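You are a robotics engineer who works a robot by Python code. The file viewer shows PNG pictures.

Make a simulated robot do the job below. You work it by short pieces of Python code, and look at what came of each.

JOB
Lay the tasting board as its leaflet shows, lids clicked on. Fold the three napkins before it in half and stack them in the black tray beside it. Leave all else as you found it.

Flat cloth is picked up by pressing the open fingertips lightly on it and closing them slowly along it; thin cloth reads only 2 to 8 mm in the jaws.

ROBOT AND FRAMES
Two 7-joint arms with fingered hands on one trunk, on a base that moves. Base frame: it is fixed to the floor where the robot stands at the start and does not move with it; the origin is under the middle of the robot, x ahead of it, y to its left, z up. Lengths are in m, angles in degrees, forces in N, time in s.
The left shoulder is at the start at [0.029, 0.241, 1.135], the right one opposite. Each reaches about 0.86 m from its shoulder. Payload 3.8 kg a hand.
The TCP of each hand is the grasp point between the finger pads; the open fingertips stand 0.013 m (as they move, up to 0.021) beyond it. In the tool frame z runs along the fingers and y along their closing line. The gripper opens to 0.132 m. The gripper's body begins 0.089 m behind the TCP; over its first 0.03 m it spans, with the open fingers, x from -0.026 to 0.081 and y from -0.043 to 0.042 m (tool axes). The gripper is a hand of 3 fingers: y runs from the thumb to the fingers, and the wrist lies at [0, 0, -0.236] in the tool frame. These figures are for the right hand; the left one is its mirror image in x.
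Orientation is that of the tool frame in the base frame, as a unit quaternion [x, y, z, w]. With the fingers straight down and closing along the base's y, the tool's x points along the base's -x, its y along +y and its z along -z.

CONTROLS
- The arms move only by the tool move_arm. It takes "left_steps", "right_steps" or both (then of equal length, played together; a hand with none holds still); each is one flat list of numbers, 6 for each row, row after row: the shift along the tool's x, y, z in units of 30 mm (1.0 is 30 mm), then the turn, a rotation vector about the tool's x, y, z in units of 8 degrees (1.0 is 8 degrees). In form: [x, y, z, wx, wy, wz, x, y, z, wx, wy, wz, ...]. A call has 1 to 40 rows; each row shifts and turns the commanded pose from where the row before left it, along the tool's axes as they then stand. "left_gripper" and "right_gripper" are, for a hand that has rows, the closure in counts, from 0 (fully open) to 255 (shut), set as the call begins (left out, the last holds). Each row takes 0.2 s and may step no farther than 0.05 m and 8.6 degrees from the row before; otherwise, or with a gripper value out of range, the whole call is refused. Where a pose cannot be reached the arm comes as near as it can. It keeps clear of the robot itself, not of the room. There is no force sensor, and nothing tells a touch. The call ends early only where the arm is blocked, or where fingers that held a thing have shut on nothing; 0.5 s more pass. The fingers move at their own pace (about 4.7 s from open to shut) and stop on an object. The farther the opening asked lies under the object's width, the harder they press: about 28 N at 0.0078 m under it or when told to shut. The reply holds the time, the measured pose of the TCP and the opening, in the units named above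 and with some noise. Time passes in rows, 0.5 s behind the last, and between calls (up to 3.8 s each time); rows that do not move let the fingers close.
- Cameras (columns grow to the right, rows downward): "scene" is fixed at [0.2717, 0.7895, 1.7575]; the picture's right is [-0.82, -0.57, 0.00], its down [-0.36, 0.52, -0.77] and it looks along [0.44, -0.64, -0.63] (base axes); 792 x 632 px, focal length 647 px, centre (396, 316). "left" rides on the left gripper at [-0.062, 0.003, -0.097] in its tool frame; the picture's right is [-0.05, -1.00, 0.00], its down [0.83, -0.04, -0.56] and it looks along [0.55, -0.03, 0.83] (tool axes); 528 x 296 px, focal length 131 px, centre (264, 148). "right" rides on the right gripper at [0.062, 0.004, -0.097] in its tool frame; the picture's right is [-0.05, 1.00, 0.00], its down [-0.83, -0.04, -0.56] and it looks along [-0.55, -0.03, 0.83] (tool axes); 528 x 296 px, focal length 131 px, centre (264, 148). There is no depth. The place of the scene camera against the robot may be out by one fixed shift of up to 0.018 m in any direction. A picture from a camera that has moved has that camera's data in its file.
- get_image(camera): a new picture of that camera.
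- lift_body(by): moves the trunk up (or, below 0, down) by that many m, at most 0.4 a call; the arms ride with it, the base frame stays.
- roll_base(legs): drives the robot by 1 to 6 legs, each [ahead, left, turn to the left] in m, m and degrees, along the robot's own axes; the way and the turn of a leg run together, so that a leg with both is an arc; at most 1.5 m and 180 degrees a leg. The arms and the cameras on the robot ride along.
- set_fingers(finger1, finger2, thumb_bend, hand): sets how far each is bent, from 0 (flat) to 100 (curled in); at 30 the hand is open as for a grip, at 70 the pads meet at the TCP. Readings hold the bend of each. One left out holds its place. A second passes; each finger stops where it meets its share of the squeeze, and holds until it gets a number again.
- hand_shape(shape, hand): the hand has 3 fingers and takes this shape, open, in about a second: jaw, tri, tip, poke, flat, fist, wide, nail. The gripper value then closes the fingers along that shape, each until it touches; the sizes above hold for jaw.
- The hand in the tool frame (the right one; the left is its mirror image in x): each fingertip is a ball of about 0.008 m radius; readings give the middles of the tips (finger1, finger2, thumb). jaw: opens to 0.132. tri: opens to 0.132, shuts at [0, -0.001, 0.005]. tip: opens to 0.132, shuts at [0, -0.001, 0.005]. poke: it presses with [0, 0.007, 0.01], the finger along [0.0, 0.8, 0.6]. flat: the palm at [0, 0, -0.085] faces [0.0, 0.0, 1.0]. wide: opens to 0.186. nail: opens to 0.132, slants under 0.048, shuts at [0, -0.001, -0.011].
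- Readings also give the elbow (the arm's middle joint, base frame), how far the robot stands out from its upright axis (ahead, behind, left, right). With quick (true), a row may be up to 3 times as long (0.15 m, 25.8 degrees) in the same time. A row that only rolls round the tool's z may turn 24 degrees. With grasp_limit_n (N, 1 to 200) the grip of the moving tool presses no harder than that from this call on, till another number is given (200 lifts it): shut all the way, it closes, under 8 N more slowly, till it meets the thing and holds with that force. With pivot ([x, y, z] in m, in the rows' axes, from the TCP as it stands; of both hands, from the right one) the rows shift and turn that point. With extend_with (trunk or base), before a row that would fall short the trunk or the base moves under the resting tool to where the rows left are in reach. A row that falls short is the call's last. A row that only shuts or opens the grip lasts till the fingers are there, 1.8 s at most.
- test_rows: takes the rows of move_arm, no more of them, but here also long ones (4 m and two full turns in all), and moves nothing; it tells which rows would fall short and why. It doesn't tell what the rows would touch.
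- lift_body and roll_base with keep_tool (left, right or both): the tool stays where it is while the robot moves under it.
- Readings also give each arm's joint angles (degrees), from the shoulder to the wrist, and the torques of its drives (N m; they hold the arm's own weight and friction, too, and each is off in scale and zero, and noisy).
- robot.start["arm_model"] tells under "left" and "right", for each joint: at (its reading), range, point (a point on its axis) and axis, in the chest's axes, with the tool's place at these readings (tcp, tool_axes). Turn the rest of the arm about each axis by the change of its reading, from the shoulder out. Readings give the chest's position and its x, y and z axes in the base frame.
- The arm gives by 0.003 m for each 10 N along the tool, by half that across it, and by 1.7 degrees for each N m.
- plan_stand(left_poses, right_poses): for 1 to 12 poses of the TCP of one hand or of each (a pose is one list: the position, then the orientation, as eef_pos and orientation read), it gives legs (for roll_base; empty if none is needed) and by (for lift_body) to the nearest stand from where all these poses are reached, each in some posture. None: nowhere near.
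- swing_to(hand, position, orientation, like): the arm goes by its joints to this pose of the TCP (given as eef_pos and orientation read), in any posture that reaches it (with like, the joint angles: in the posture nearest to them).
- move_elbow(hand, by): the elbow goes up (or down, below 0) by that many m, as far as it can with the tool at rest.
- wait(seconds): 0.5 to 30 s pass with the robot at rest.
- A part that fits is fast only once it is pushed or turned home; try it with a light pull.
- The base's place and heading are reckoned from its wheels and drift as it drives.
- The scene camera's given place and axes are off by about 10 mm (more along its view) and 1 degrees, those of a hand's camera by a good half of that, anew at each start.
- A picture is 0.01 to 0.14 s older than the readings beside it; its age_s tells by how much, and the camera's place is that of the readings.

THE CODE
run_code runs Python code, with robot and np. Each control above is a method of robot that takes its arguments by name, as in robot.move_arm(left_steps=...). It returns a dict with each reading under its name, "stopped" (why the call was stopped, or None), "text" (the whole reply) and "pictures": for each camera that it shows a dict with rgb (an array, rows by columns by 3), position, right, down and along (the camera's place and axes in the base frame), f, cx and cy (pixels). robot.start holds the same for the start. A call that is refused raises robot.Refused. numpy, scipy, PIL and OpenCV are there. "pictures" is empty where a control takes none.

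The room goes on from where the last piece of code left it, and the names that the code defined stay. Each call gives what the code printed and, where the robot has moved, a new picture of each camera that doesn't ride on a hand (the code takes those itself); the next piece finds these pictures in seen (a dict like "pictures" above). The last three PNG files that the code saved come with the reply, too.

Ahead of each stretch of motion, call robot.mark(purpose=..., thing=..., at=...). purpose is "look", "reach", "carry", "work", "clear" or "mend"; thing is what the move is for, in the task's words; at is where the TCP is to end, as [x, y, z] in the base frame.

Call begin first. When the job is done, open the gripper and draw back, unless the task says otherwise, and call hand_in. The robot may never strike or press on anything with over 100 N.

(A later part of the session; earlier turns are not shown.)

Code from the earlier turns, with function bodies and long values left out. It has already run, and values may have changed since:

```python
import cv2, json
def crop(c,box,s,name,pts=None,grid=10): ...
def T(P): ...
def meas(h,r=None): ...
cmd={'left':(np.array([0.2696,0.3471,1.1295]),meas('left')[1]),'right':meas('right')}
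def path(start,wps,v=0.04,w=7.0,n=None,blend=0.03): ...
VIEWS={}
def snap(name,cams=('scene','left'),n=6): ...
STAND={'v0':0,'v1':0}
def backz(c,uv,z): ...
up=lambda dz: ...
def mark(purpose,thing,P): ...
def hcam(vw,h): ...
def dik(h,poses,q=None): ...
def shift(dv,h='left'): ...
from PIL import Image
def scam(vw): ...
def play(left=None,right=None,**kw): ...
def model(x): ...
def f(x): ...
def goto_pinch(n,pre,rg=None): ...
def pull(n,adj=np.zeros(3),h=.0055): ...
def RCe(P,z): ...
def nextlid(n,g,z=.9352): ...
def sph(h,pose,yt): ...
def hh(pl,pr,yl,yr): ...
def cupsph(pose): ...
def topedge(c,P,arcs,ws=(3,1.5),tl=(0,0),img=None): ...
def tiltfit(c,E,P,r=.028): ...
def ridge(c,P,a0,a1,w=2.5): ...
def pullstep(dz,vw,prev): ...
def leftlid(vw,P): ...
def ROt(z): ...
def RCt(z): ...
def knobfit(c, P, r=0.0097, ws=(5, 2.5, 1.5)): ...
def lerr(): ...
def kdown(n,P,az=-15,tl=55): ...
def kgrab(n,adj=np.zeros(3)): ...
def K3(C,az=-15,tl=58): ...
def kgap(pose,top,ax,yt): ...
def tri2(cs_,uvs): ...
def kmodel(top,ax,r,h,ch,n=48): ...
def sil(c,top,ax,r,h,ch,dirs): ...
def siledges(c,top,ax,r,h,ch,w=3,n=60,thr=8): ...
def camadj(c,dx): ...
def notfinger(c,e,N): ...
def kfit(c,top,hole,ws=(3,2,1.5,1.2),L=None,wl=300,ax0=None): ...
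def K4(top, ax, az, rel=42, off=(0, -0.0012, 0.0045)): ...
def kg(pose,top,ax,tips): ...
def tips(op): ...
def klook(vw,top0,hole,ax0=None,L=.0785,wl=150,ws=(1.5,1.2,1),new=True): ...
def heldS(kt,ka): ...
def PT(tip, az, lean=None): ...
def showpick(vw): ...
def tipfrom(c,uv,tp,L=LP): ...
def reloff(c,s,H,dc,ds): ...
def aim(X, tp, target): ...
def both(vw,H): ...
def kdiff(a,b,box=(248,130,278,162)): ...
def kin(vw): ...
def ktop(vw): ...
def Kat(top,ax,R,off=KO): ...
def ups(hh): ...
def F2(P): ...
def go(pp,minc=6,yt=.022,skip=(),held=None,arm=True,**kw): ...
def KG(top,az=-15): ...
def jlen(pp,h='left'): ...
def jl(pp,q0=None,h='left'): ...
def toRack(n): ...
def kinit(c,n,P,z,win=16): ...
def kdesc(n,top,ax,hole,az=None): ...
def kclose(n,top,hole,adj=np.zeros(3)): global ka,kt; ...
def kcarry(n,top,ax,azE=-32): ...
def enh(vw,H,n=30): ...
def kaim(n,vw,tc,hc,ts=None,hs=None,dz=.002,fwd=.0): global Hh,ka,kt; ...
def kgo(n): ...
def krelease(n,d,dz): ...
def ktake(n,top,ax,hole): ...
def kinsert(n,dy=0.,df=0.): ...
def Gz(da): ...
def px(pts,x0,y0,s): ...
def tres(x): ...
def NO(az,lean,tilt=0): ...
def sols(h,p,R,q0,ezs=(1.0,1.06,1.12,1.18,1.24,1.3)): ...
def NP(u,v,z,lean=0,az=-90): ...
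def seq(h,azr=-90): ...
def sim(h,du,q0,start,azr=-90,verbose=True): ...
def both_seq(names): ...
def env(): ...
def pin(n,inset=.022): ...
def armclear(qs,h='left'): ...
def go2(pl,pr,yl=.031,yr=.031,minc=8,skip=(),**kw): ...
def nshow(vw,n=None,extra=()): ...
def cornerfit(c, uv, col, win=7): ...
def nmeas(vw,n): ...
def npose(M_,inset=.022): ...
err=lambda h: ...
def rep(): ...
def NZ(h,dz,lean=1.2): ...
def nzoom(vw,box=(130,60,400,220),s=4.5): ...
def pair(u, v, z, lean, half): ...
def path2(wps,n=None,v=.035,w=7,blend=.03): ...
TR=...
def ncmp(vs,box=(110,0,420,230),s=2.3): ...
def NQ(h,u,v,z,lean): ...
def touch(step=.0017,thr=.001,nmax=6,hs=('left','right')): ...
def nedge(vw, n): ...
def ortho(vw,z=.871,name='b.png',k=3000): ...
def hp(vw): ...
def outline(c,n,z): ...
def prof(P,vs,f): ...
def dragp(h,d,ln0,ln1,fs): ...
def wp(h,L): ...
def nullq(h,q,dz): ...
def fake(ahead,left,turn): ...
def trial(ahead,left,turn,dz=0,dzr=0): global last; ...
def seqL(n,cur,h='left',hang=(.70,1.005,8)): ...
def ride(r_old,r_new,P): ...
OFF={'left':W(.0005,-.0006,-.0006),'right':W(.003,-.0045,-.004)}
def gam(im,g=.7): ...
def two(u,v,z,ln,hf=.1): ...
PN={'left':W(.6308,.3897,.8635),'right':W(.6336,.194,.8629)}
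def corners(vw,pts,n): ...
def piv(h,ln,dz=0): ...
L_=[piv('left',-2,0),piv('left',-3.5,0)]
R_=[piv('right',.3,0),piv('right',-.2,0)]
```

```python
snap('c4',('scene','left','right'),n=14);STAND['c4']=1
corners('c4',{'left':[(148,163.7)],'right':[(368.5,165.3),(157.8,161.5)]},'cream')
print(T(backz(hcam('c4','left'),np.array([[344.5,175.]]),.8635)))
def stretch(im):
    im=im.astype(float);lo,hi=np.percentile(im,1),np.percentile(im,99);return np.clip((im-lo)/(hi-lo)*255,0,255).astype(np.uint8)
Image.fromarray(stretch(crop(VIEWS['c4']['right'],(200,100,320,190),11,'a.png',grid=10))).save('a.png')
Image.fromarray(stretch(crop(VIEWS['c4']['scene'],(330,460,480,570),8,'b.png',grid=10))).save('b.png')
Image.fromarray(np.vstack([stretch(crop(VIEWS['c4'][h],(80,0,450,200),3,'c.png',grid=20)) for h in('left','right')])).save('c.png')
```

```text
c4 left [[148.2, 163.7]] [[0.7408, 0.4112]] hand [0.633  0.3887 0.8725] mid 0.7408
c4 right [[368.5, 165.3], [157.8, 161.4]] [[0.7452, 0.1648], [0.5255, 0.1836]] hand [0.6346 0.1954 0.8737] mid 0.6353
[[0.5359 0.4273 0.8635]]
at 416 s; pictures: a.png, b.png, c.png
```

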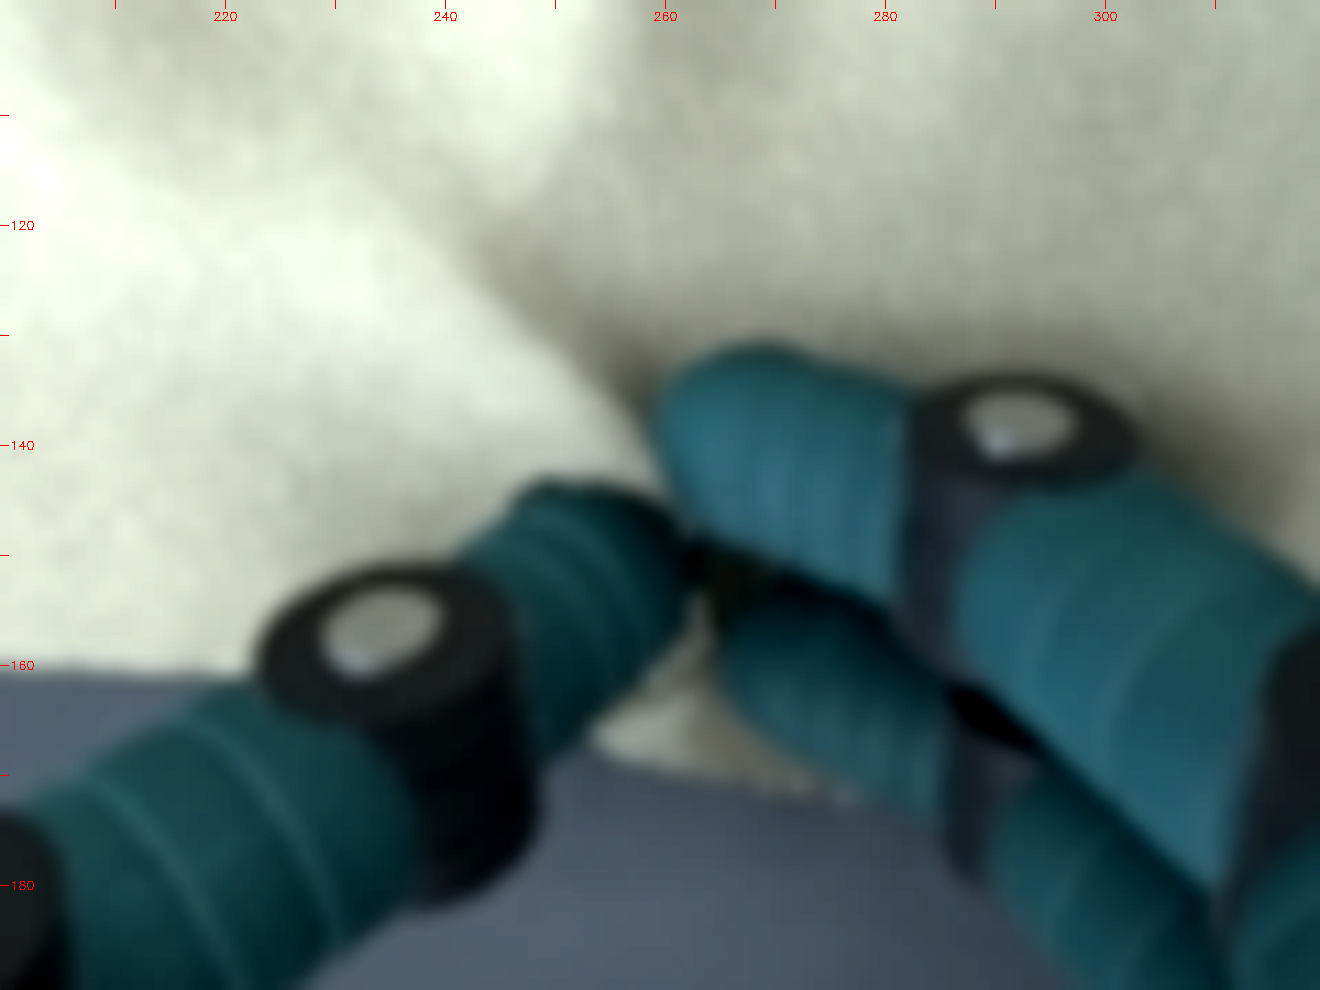

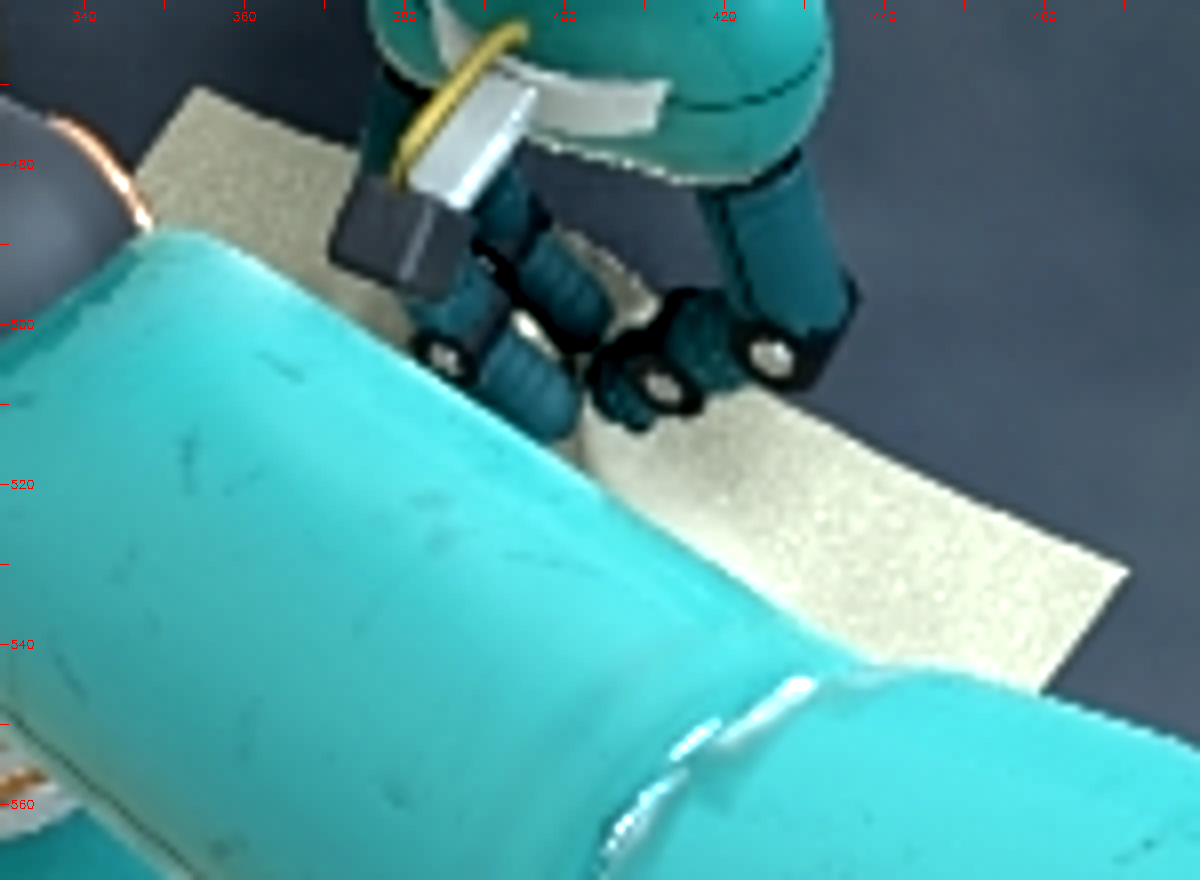

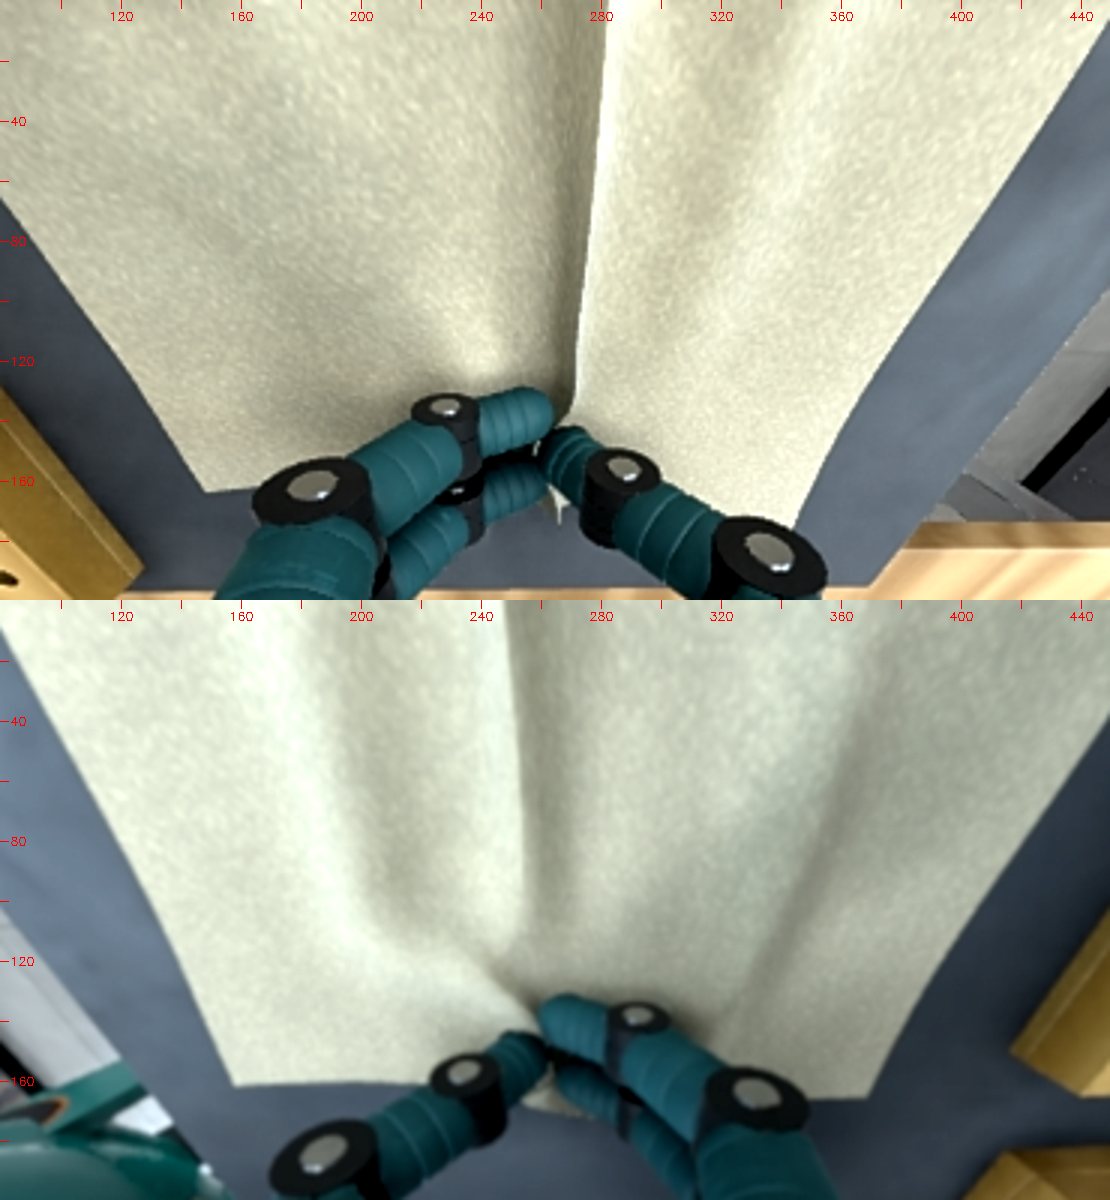

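```python
zs=(.0015,.004,.009,.016,.023,.027)
r=play([(cmd['left'][0]+up(z),NO(-90,-3.5+3.5*z/.027)) for z in zs],[shift(up(z+.001),'right') for z in zs]);rep()
snap('c5',('scene','left','right'),n=6);STAND['c5']=1
Image.fromarray(np.vstack([stretch(crop(VIEWS['c5'][h],(80,0,450,200),3.5,'c.png',grid=20)) for h in('left','right')])).save('c.png')
```

```text
t 417.7 stopped: None
left uvz [0.6313 0.39   0.8988] err mm [ 0.9  0.9 -0.2] deg 0.29 open 0.0027 bend [71.0, 71.0, 71.0] 
   q [83.5, 112.8, -76.2, 118.8, -79.0, 70.7, -158.3] elbow [0.357 0.467 1.227]
right uvz [0.6336 0.196  0.9015] err mm [-0.1  3.6  4.1] deg 0.52 open 0.0057 bend [72.0, 70.0, 68.0] 
   q [114.8, -7.3, -68.4, 60.1, 84.6, -92.5, 94.5] elbow [ 0.627 -0.104  1.125]
   left z over cloth 35.3 err [ 0.9  0.9 -0.2] F [-0.6 -1.9  1. ] [[-0.0119, 0.0063, 0.0035], [0.0123, 0.0062, 0.0037], [0.0005, -0.0047, 0.0018]]
   right z over cloth 38.6 err [-0.1  3.6  4.1] F [-0.1  2.9 -0.8] [[0.0114, 0.005, 0.0042], [-0.012, 0.0094, 0.0048], [0.0, -0.0086, 0.0022]]
at 418 s; pictures: scene, c.png
```

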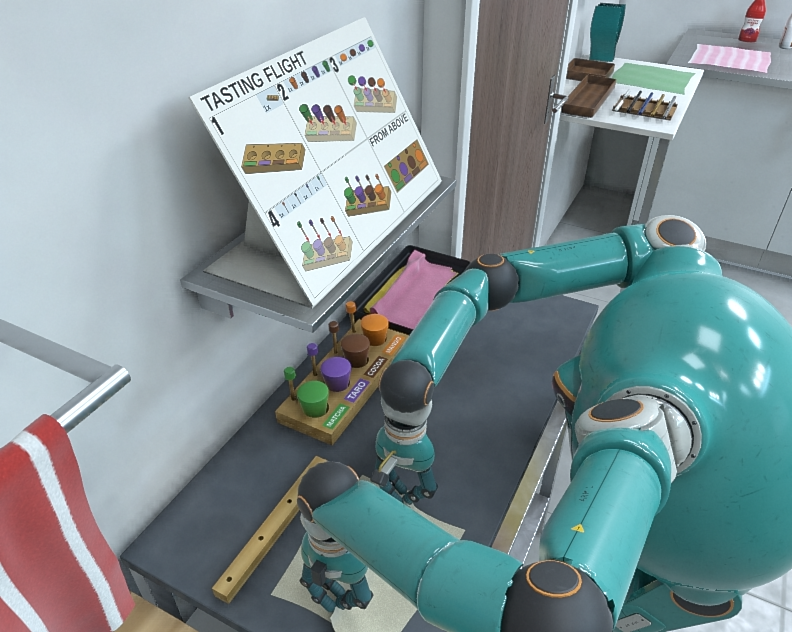

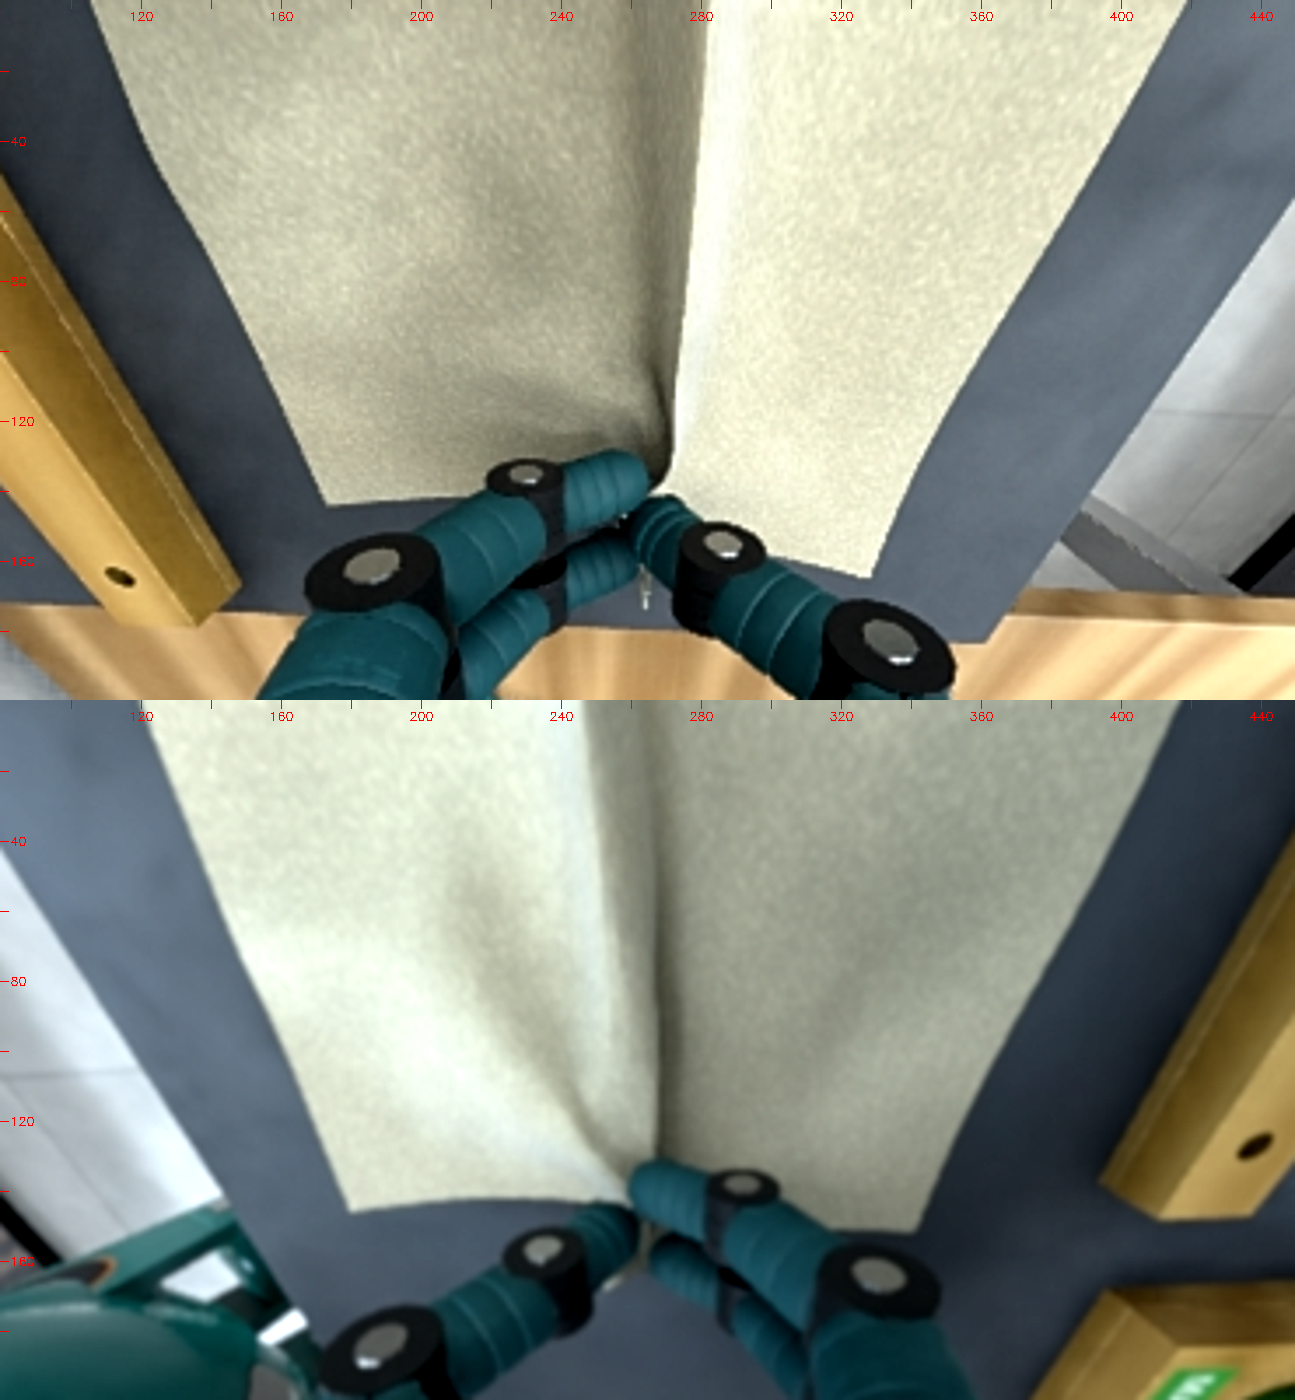

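```python
corners('c5',{'left':[(173,144),(328.3,164.7)],'right':[(341,151.3),(179.8,146)]},'cream')
l_,r_=T(cmd['left'][0]-OFF['left']),T(cmd['right'][0]-OFF['right']);print(l_,r_)
HALF=(l_[1]-r_[1])/2-.0003;vm=(l_[1]+r_[1])/2;print(HALF,vm)
L1,R1=path2([(.631,vm,.93,.5),(.638,vm-.01,1.005,1.5)],v=.02)
go2(L1,R1,yl=.009,yr=.009,dry=True);t_=play(L1,R1,test=True);assert 'every row is in reach' in t_['text']
mark('work','cream napkin',L1[-1][0])
r=go2(L1,R1,yl=.009,yr=.009,minc=15)
snap('c6',('scene','left','right'),n=8);STAND['c6']=1
nshow('c6');crop(scam('c6'),(250,400,470,620),4.5,'b.png');
```

```text
c5 left [[172.8, 144.0], [327.8, 165.5]] [[0.7336, 0.4101], [0.5438, 0.4333]] hand [0.6313 0.39   0.8988] mid 0.6387
c5 right [[340.9, 152.0], [179.7, 145.6]] [[0.7291, 0.1642], [0.5333, 0.1849]] hand [0.6336 0.196  0.9015] mid 0.6312
[0.6299 0.3897 0.8996] [0.6307 0.1969 0.9014]
0.09610928910894043 0.29329468130935593
  pred q [  93.  115.  -66.  116.  -71.   87. -158.] elbow [0.346 0.464 1.238]
  clear 7 rows [(78, 'rail', 7), (116, 'rack', 1), (119, 'towel', 1)]
  pred q [ 124.   -3.  -61.   61.   90. -101.   95.] elbow [ 0.629 -0.11   1.184]
  clear 7 rows [(77, 'shelf', 7), (118, 'rack', 1), (138, 'board', 1)]
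  hand-hand 21 
  L {'n': 7, 'sum': 50, 'mx': 3, 'lim': 13, 'q': [93, 115, -66, 116, -71, 87, -158], 'ez': (1.229, 1.238), 'el': [0.35, 0.46, 1.24]} 
  R {'n': 7, 'sum': 36, 'mx': 1, 'lim': 14, 'q': [124, -3, -61, 61, 90, -101, 95], 'ez': (1.128, 1.182), 'el': [0.63, -0.11, 1.18]}
7 rows: every row is in reach
left fingertips at the last pose, as now bent (base frame): [[0.601, 0.436, 1.0], [0.598, 0.46, 1.0], [0.589, 0.447, 1.003]]
right fingertips at the last pose, as now bent (base frame): [[0.621, 0.266, 1.001], [0.627, 0.243, 1.0], [0.608, 0.253, 1.002]]
  pred q [  93.  115.  -66.  116.  -71.   87. -158.] elbow [0.346 0.464 1.238]
  clear 7 rows [(78, 'rail', 7), (116, 'rack', 1), (119, 'towel', 1)]
  pred q [ 124.   -3.  -61.   61.   90. -101.   95.] elbow [ 0.629 -0.11   1.184]
  clear 7 rows [(77, 'shelf', 7), (118, 'rack', 1), (138, 'board', 1)]
  hand-hand 21 
  L {'n': 7, 'sum': 50, 'mx': 3, 'lim': 13, 'q': [93, 115, -66, 116, -71, 87, -158], 'ez': (1.229, 1.238), 'el': [0.35, 0.46, 1.24]} 
  R {'n': 7, 'sum': 36, 'mx': 1, 'lim': 14, 'q': [124, -3, -61, 61, 90, -101, 95], 'ez': (1.128, 1.182), 'el': [0.63, -0.11, 1.18]}
t 419.7 stopped: None
left uvz [0.6393 0.3793 1.0038] err mm [ 0.8  0.5 -0.6] deg 0.61 open 0.0027 bend [71.0, 71.0, 71.0] 
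   q [90.5, 115.3, -64.4, 116.7, -70.7, 86.2, -158.3] elbow [0.344 0.463 1.24 ]
right uvz [0.6407 0.1851 1.0045] err mm [-0.3  2.4  3.5] deg 0.66 open 0.0057 bend [72.0, 70.0, 68.0] 
   q [123.5, -3.5, -60.0, 60.8, 88.4, -101.3, 94.5] elbow [ 0.63 -0.11  1.18]
at 422 s; pictures: scene, a.png, b.png
```

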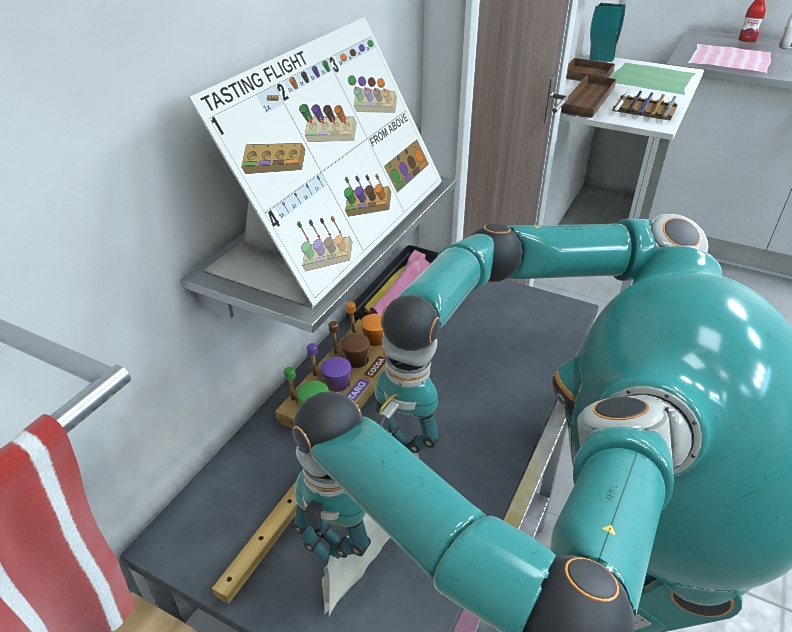

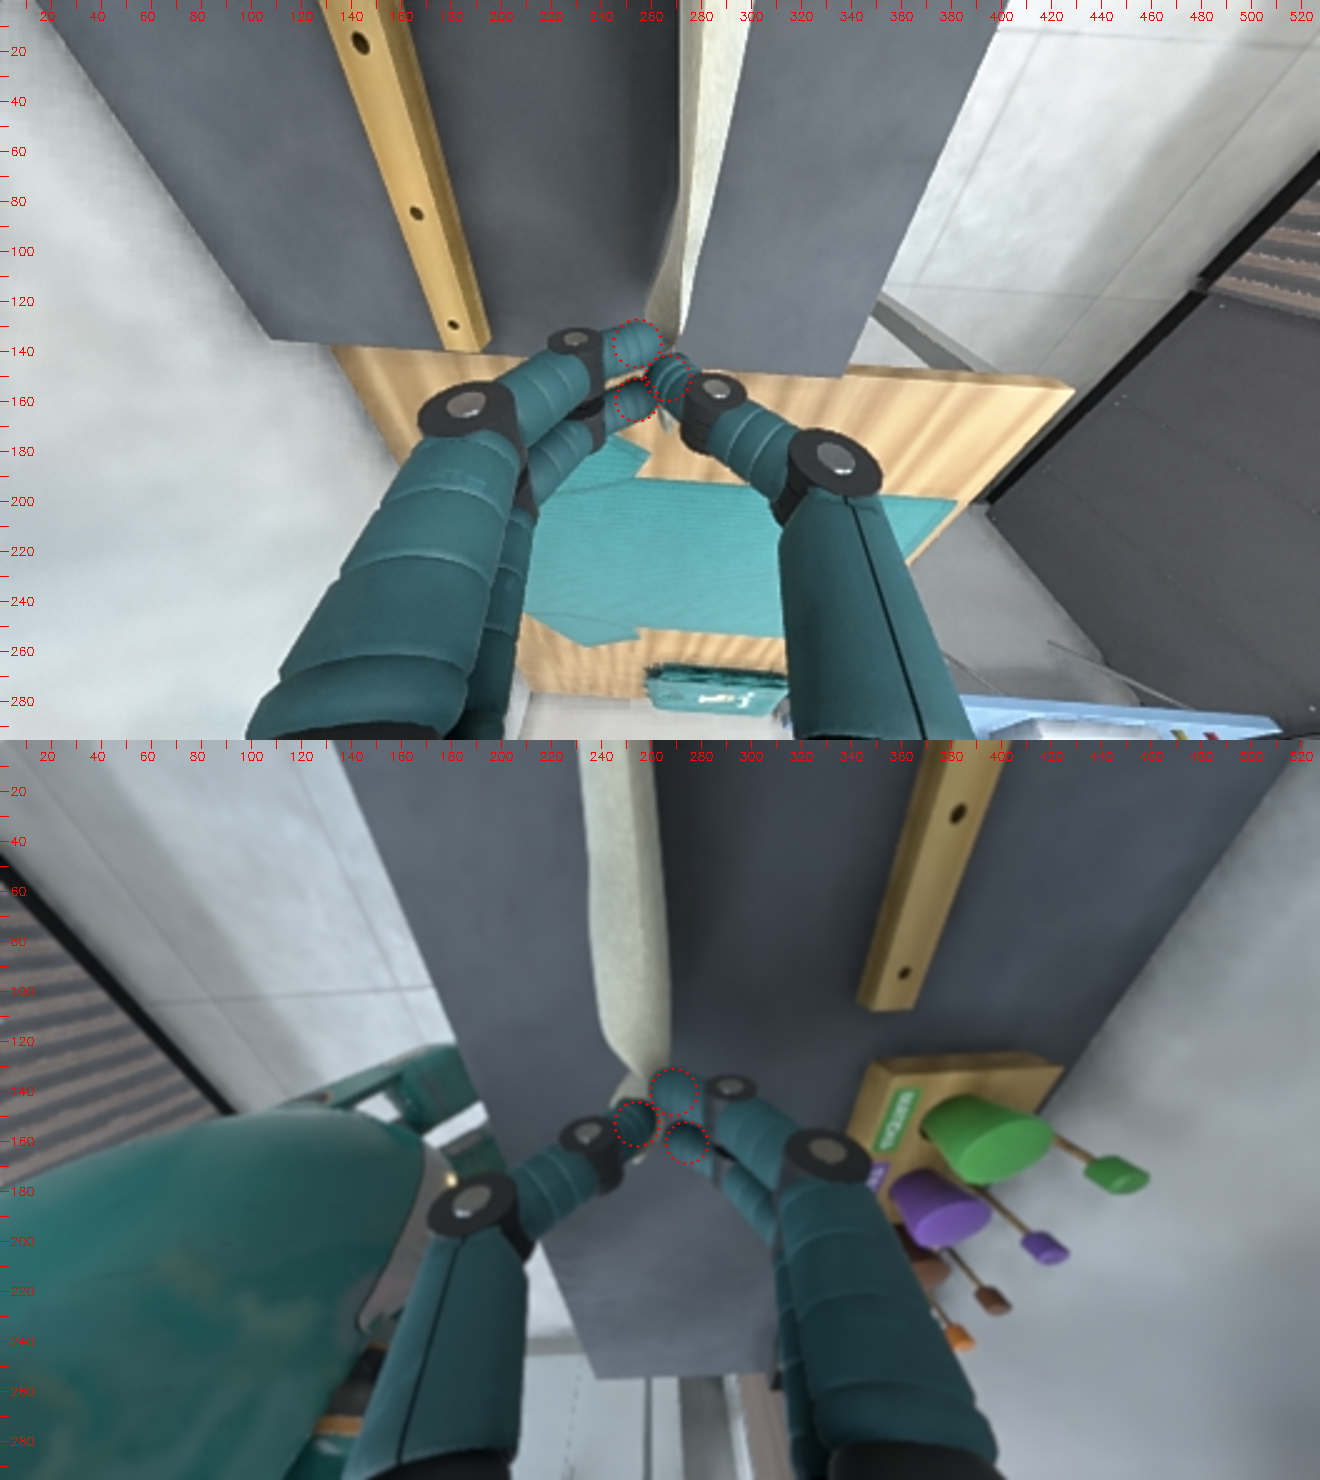

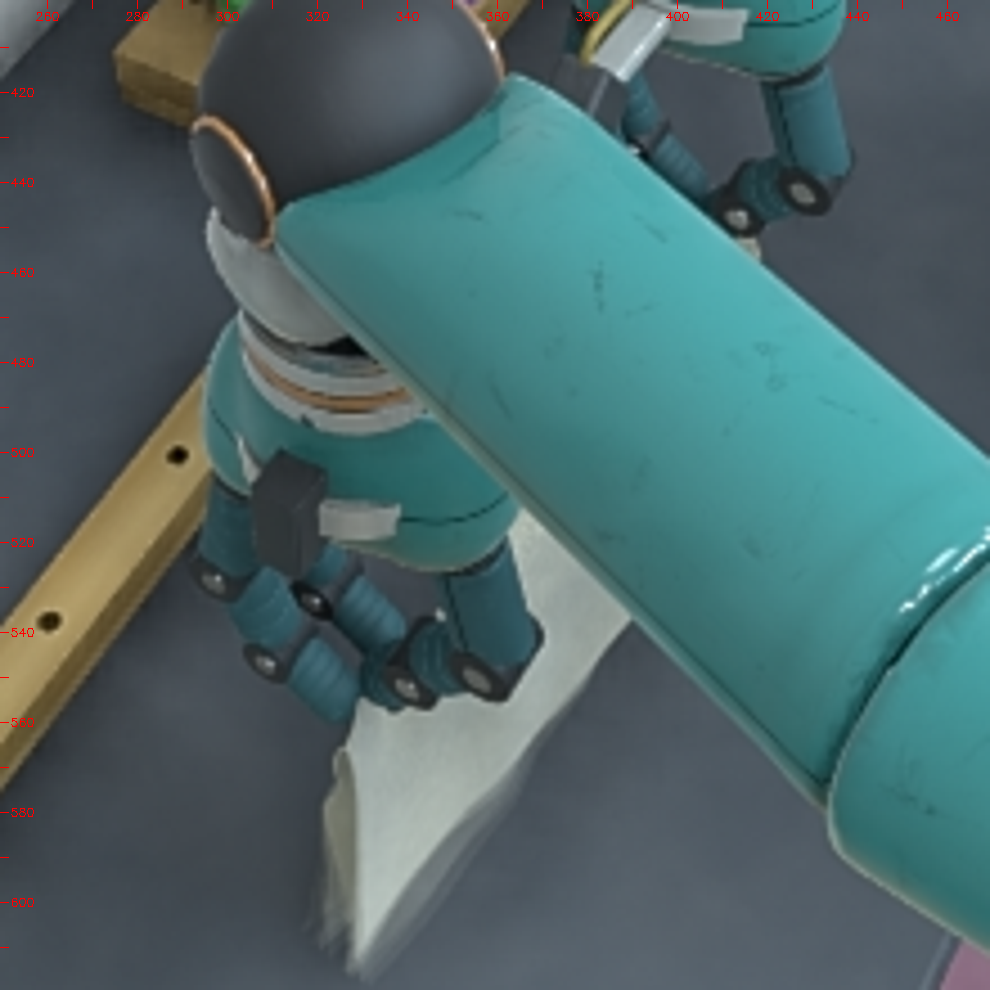

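```python
VP=-.344
wps=[(.645,.10,1.005,2),(.672,-.17,1.005,3),(.70,VP+.01,1.003,10),(.735,VP,.988,19),(.80,VP,.968,28),(.866,VP,.957,35)]
L_,R_=path2(wps,v=.032)
go2(L_,R_,yl=.009,yr=.009,dry=True);r=play(L_,R_,test=True)
for (q,J),p_ in list(zip(dik('right',R_),R_))[::2]:print(T(p_[0]).round(3),q.round(0),T(J[3]).round(3),armclear([(q,J)]))
```

```text
pred q [ 124.    6.  -85.   64. -111.   77.  -94.] elbow [0.644 0.035 1.186]
  clear 27 rows [(19, 'shelf', 26), (54, 'trayN', 25), (68, 'trayL', 27)]
  pred q [ 51.  95. -28. 116.  70. -63.  48.] elbow [ 0.487 -0.619  1.155]
  clear 27 rows [(27, 'shelf', 6), (54, 'trayN', 25), (54, 'trayR', 27)]
  hand-hand 21 
  L {'n': 27, 'sum': 416, 'mx': 7, 'lim': 12, 'q': [124, 6, -85, 64, -111, 77, -94], 'ez': (1.186, 1.238), 'el': [0.64, 0.04, 1.19]} 
  R {'n': 27, 'sum': 548, 'mx': 9, 'lim': 6, 'q': [53, 95, -31, 115, 70, -62, 48], 'ez': (1.136, 1.262), 'el': [0.49, -0.62, 1.16]}
27 rows: every row is in reach
left fingertips at the last pose, as now bent (base frame): [[0.897, -0.163, 0.958], [0.894, -0.139, 0.958], [0.885, -0.152, 0.954]]
right fingertips at the last pose, as now bent (base frame): [[0.918, -0.331, 0.953], [0.925, -0.355, 0.954], [0.907, -0.345, 0.946]]
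[0.642 0.169 1.001] [ 122.   -1.  -60.   66.   89. -102.   97.] [ 0.641 -0.124  1.176] 66
[0.644 0.111 1.001] [ 117.    9.  -60.   83.   90. -104.  102.] [ 0.672 -0.177  1.166] 39
[0.646 0.049 1.001] [ 112.   19.  -58.   97.   92. -106.  106.] [ 0.693 -0.234  1.156] 27
[ 0.649 -0.013  1.001] [ 108.   28.  -56.  109.   94. -107.  108.] [ 0.702 -0.292  1.148] 26
[ 0.655 -0.075  1.001] [ 104.   38.  -53.  118.   96. -108.  106.] [ 0.7   -0.353  1.142] 31
[ 0.662 -0.137  1.001] [  99.   49.  -48.  125.   99. -109.  102.] [ 0.686 -0.417  1.137] 43
[ 0.668 -0.199  1.001] [  93.   60.  -43.  130.  101. -109.   95.] [ 0.656 -0.481  1.136] 54
[ 0.674 -0.261  1.001] [  86.   72.  -37.  132.  103. -107.   84.] [ 0.611 -0.54   1.141] 52
[ 0.684 -0.323  1.   ] [  76.   86.  -31.  132.  102. -102.   71.] [ 0.549 -0.588  1.158] 75
[ 0.694 -0.384  1.   ] [ 63. 102. -25. 130. 103. -90.  56.] [ 0.476 -0.615  1.2  ] 121
[ 0.713 -0.436  0.995] [ 54. 118. -28. 127. 106. -71.  42.] [ 0.419 -0.607  1.262] 166
[ 0.769 -0.445  0.975] [ 51. 114. -30. 125.  92. -61.  46.] [ 0.433 -0.613  1.242] 169
[ 0.829 -0.445  0.96 ] [ 51. 102. -30. 120.  78. -62.  49.] [ 0.468 -0.621  1.188] 163
[ 0.869 -0.445  0.953] [ 53.  95. -31. 115.  70. -62.  48.] [ 0.49  -0.618  1.155] 163
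at 423 s; pictures: scene
```

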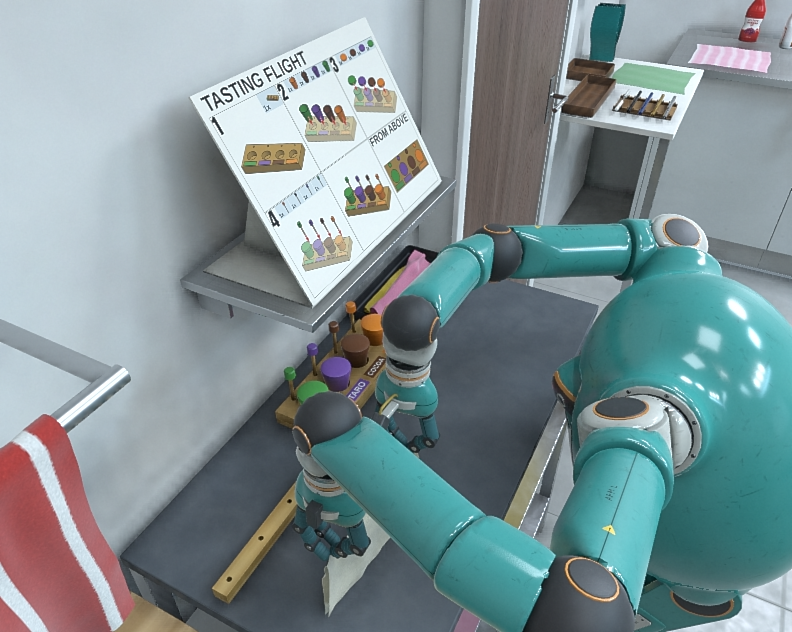

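```python
wps=[(.630,.16,1.003,2),(.632,.02,1.003,2),(.672,-.17,1.003,3),(.70,VP+.01,1.002,10),(.735,VP,.988,19),(.80,VP,.968,29),(.866,VP,.957,36)]
L_,R_=path2(wps,v=.031)
mark('carry','cream napkin',pair(.885,VP,.917,40,HALF)[0][0])
r=go2(L_,R_,yl=.009,yr=.009,minc=15);print(r['stopped'])
snap('c7',('scene','left','right'),n=8);STAND['c7']=1;nshow('c7',extra=TR);ortho('c7',z=.875);
```

```text
pred q [ 124.    6.  -86.   65. -112.   76.  -93.] elbow [0.645 0.036 1.187]
  clear 28 rows [(23, 'shelf', 27), (54, 'trayN', 26), (68, 'trayL', 28)]
  pred q [ 49.  95. -26. 116.  69. -63.  49.] elbow [ 0.484 -0.62   1.154]
  clear 28 rows [(28, 'shelf', 6), (54, 'trayN', 26), (54, 'trayR', 28)]
  hand-hand 21 
  L {'n': 28, 'sum': 423, 'mx': 7, 'lim': 9, 'q': [124, 6, -86, 65, -112, 76, -93], 'ez': (1.187, 1.238), 'el': [0.64, 0.04, 1.19]} 
  R {'n': 28, 'sum': 567, 'mx': 10, 'lim': 5, 'q': [51, 95, -29, 115, 69, -62, 49], 'ez': (1.133, 1.266), 'el': [0.49, -0.62, 1.15]}
t 428.6 stopped: None
left uvz [ 0.8663 -0.2492  0.9576] err mm [-0.2 -0.7  1.2] deg 0.31 open 0.0022 bend [71.0, 71.0, 71.0] 
   q [124.5, 6.1, -86.8, 65.2, -111.4, 75.9, -92.8] elbow [0.644 0.036 1.19 ]
right uvz [ 0.87   -0.4423  0.9529] err mm [ 1.   2.3 -0.1] deg 0.49 open 0.0055 bend [71.0, 70.0, 68.0] 
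   q [69.6, 99.7, -51.8, 116.0, 70.9, -55.3, 51.1] elbow [ 0.489 -0.613  1.186]
None
at 429 s; pictures: scene, a.png, b.png
```

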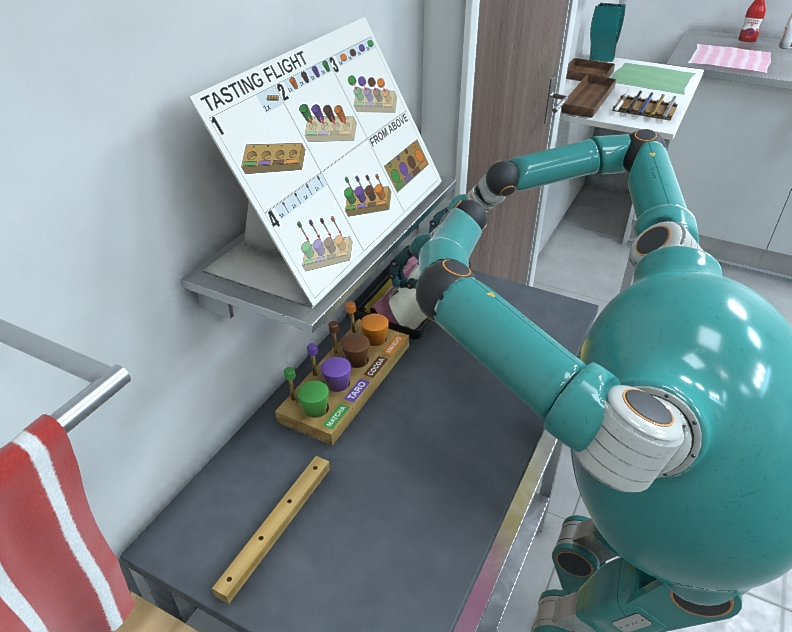

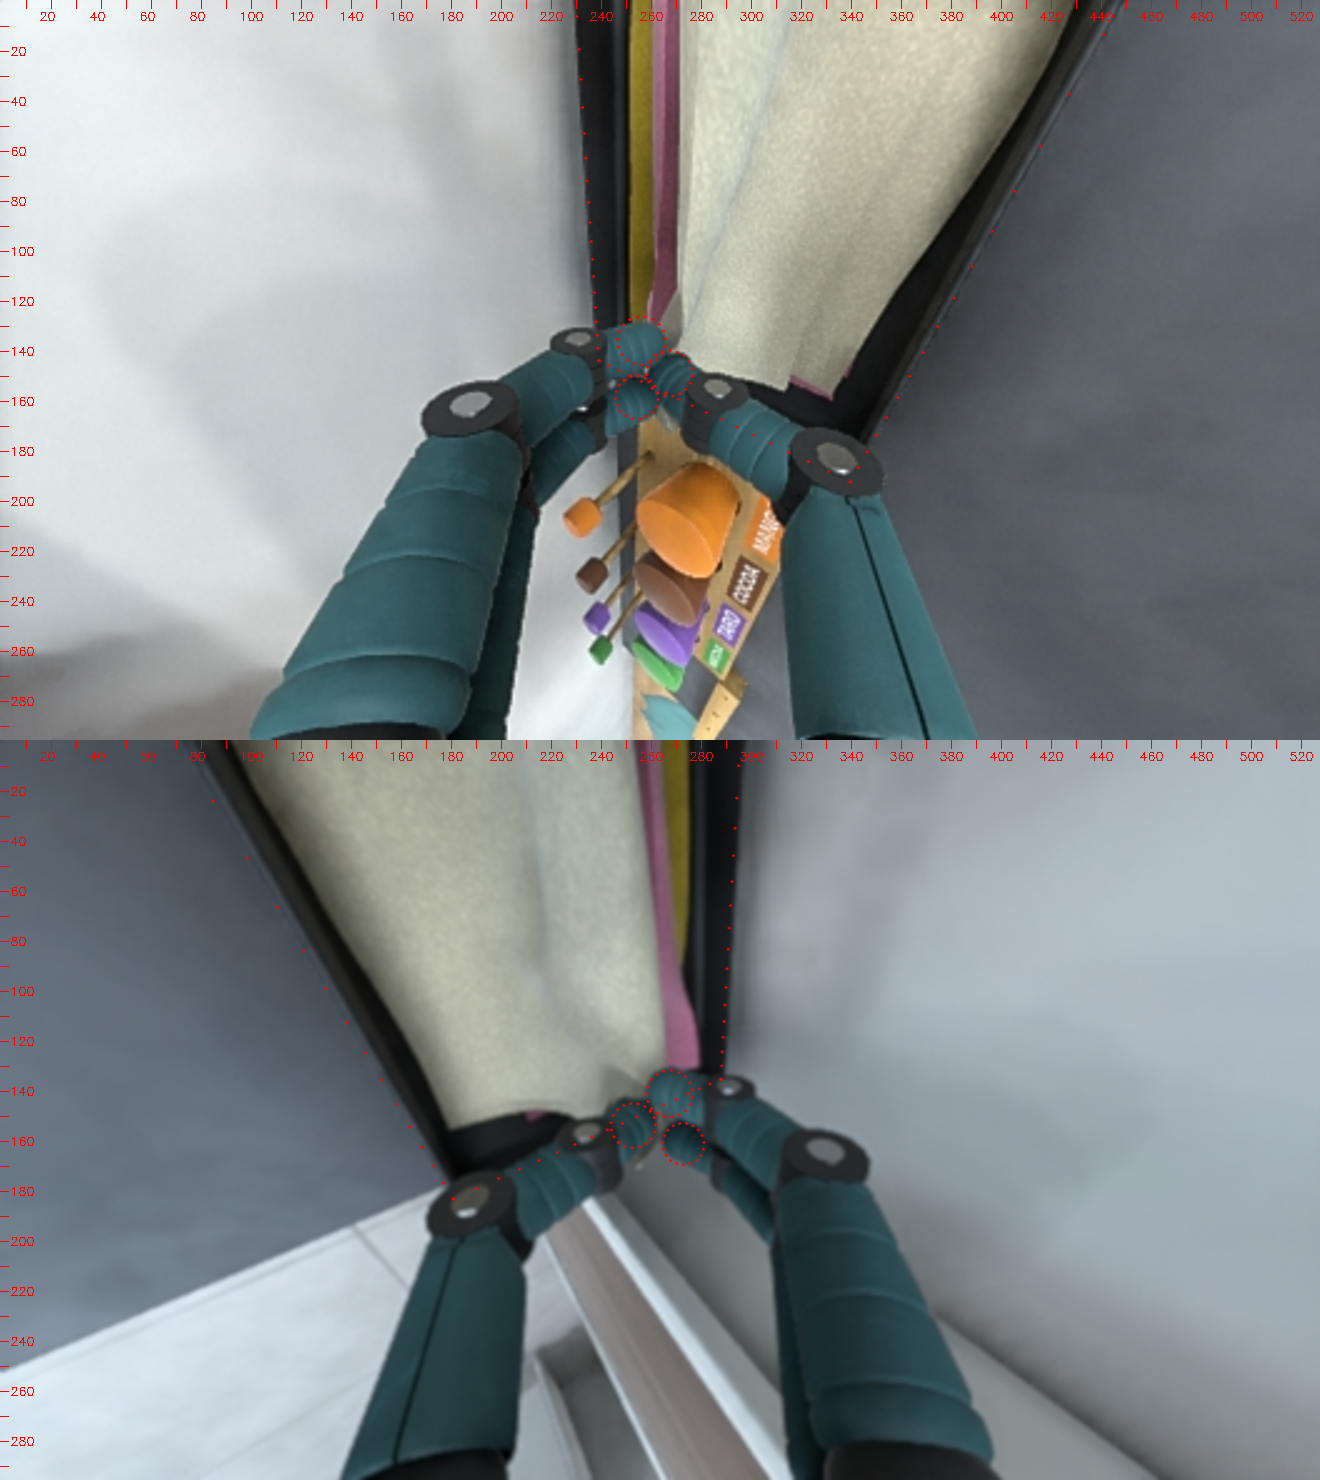

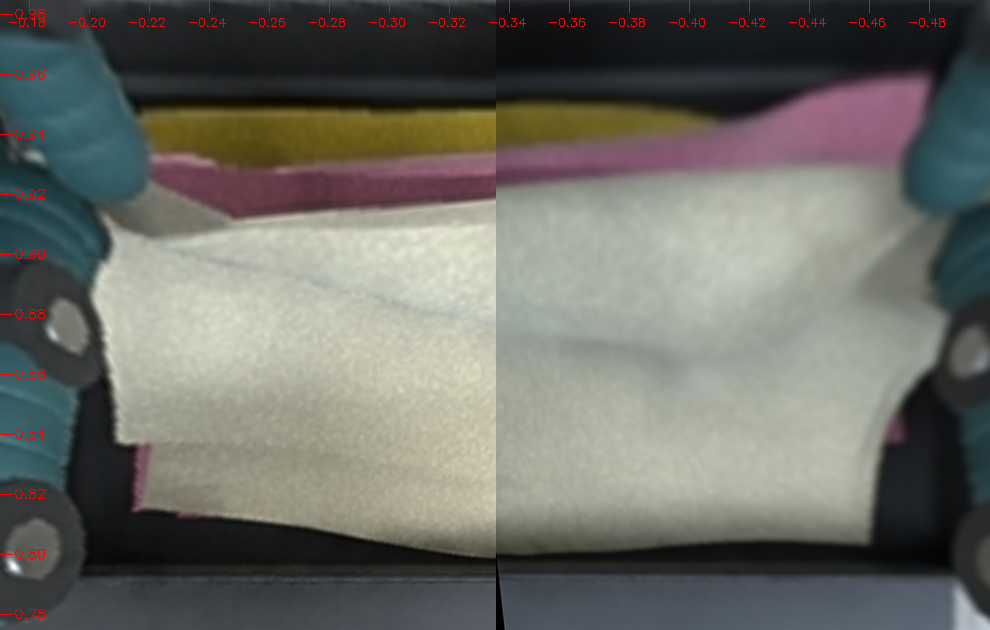

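```python
snap('c7',('scene','left','right'),n=20);STAND['c7']=1
def enh(vw,z=.875):
    im=ortho(vw,z=z).astype(np.float32);g=im.mean(2);hp=cv2.GaussianBlur(g,(0,0),2.5)-cv2.GaussianBlur(g,(0,0),10);e=np.clip(128+hp*22,0,255).astype(np.uint8)
    Image.fromarray(np.vstack([im.astype(np.uint8)[300:],np.dstack([e]*3)[300:]])).resize((1485,990)).save('b.png')
enh('c7')
```

```text
at 429 s; pictures: b.png
```

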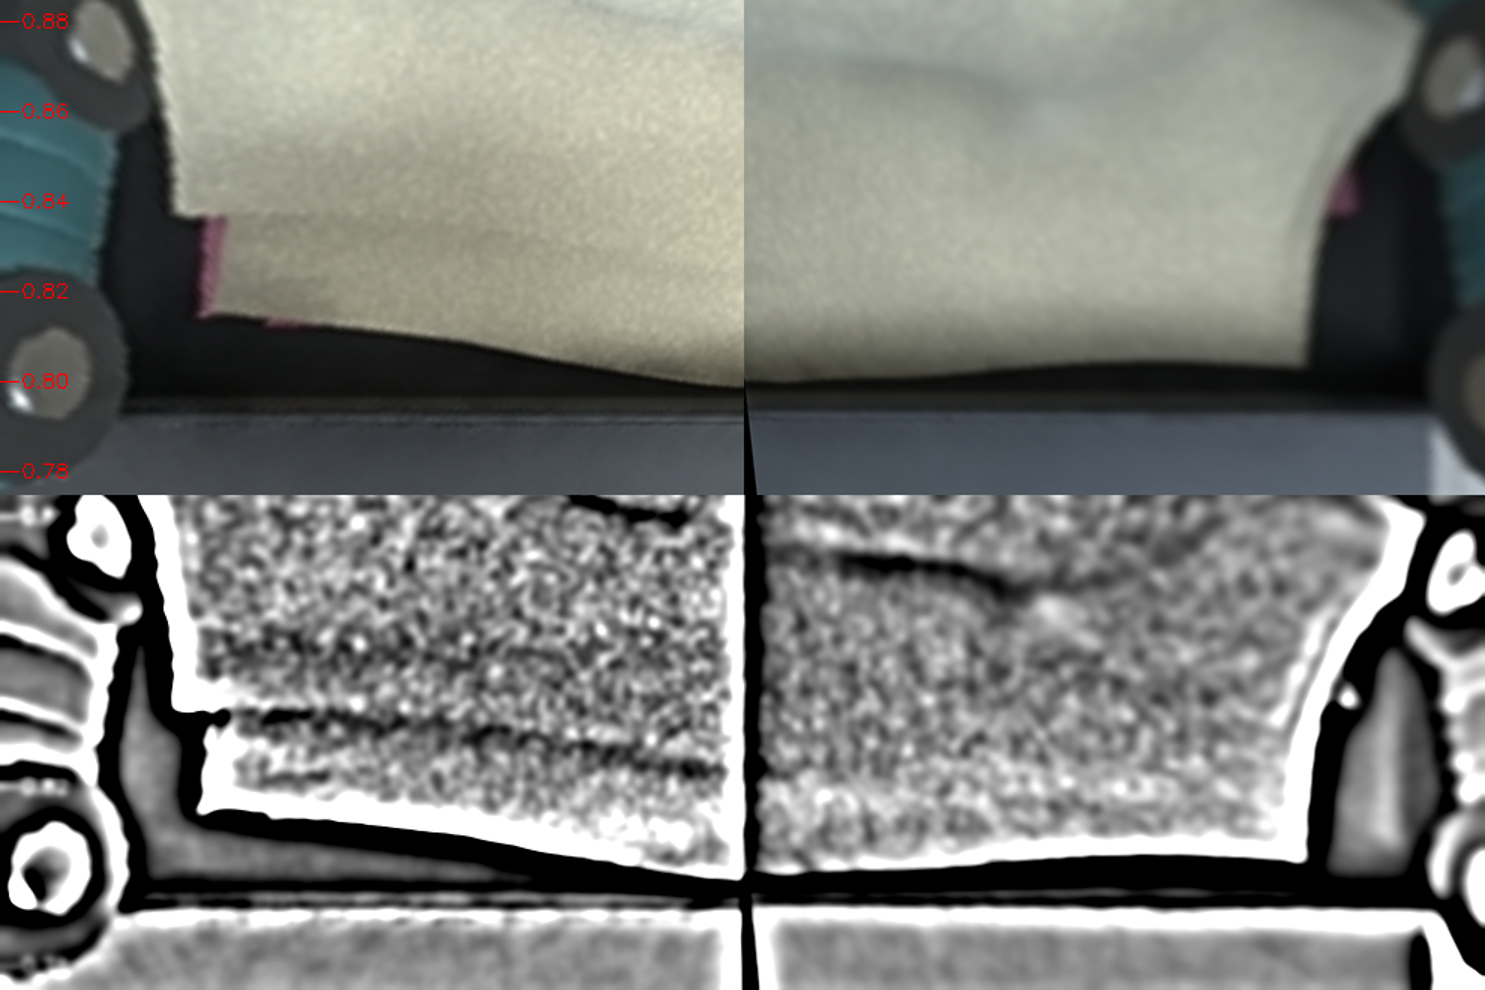

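```python
vl=VP+HALF;vr=VP-HALF
Lw=[(.848,.972,37),(.825,.981,33),(.807,.980,30),(.798,.977,28)]
Rw=[(.851,.972,35),(.834,.982,32),(.822,.982,31),(.818,.980,30)]
L_=path(cmd['left'],[NQ('left',u,vl,z,ln) for u,z,ln in Lw],n=8,blend=.006)
R_=path(cmd['right'],[NQ('right',u,vr+.0012,z,ln) for u,z,ln in Rw],n=8,blend=.006)
print([round(float(np.linalg.norm(a[0]-OFF['left']-b[0]+OFF['right'])),4) for a,b in zip(L_,R_)],2*HALF)
mark('work','cream napkin',L_[-1][0])
r=go2(L_,R_,yl=.009,yr=.009,minc=12);print(r['stopped'])
snap('c8',('scene','left','right'),n=10);STAND['c8']=1
ortho('c8',z=.875);crop(scam('c8'),(385,280,445,340),15,'a.png');
```

```text
[0.192, 0.1916, 0.1913, 0.1913, 0.1915, 0.1918, 0.192, 0.1921] 0.19221857821788085
  pred q [ 127.    9.  -82.   74. -103.   83.  -90.] elbow [0.644 0.046 1.21 ]
  clear 8 rows [(23, 'shelf', 4), (62, 'trayN', 1), (69, 'trayL', 1)]
  pred q [ 72. 107. -50. 122.  82. -61.  49.] elbow [ 0.457 -0.616  1.217]
  clear 8 rows [(55, 'trayR', 1), (61, 'trayN', 1), (97, 'trayF', 1)]
  hand-hand 20 
  L {'n': 8, 'sum': 39, 'mx': 2, 'lim': 29, 'q': [127, 9, -82, 74, -103, 83, -90], 'ez': (1.192, 1.211), 'el': [0.64, 0.05, 1.21]} 
  R {'n': 8, 'sum': 35, 'mx': 2, 'lim': 22, 'q': [72, 106, -50, 121, 81, -61, 48], 'ez': (1.189, 1.214), 'el': [0.46, -0.62, 1.21]}
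t 430.9 stopped: None
left uvz [ 0.7981 -0.2484  0.9767] err mm [-0.4  0.1  0.3] deg 0.42 open 0.0022 bend [71.0, 71.0, 71.0] 
   q [126.8, 9.3, -81.7, 75.2, -103.4, 82.8, -89.0] elbow [0.645 0.047 1.211]
right uvz [ 0.8223 -0.4408  0.9758] err mm [ 1.3  2.6 -0.2] deg 0.42 open 0.0055 bend [72.0, 70.0, 68.0] 
   q [71.1, 106.1, -49.4, 121.5, 81.3, -60.6, 48.4] elbow [ 0.463 -0.616  1.213]
None
at 431 s; pictures: scene, b.png, a.png
```

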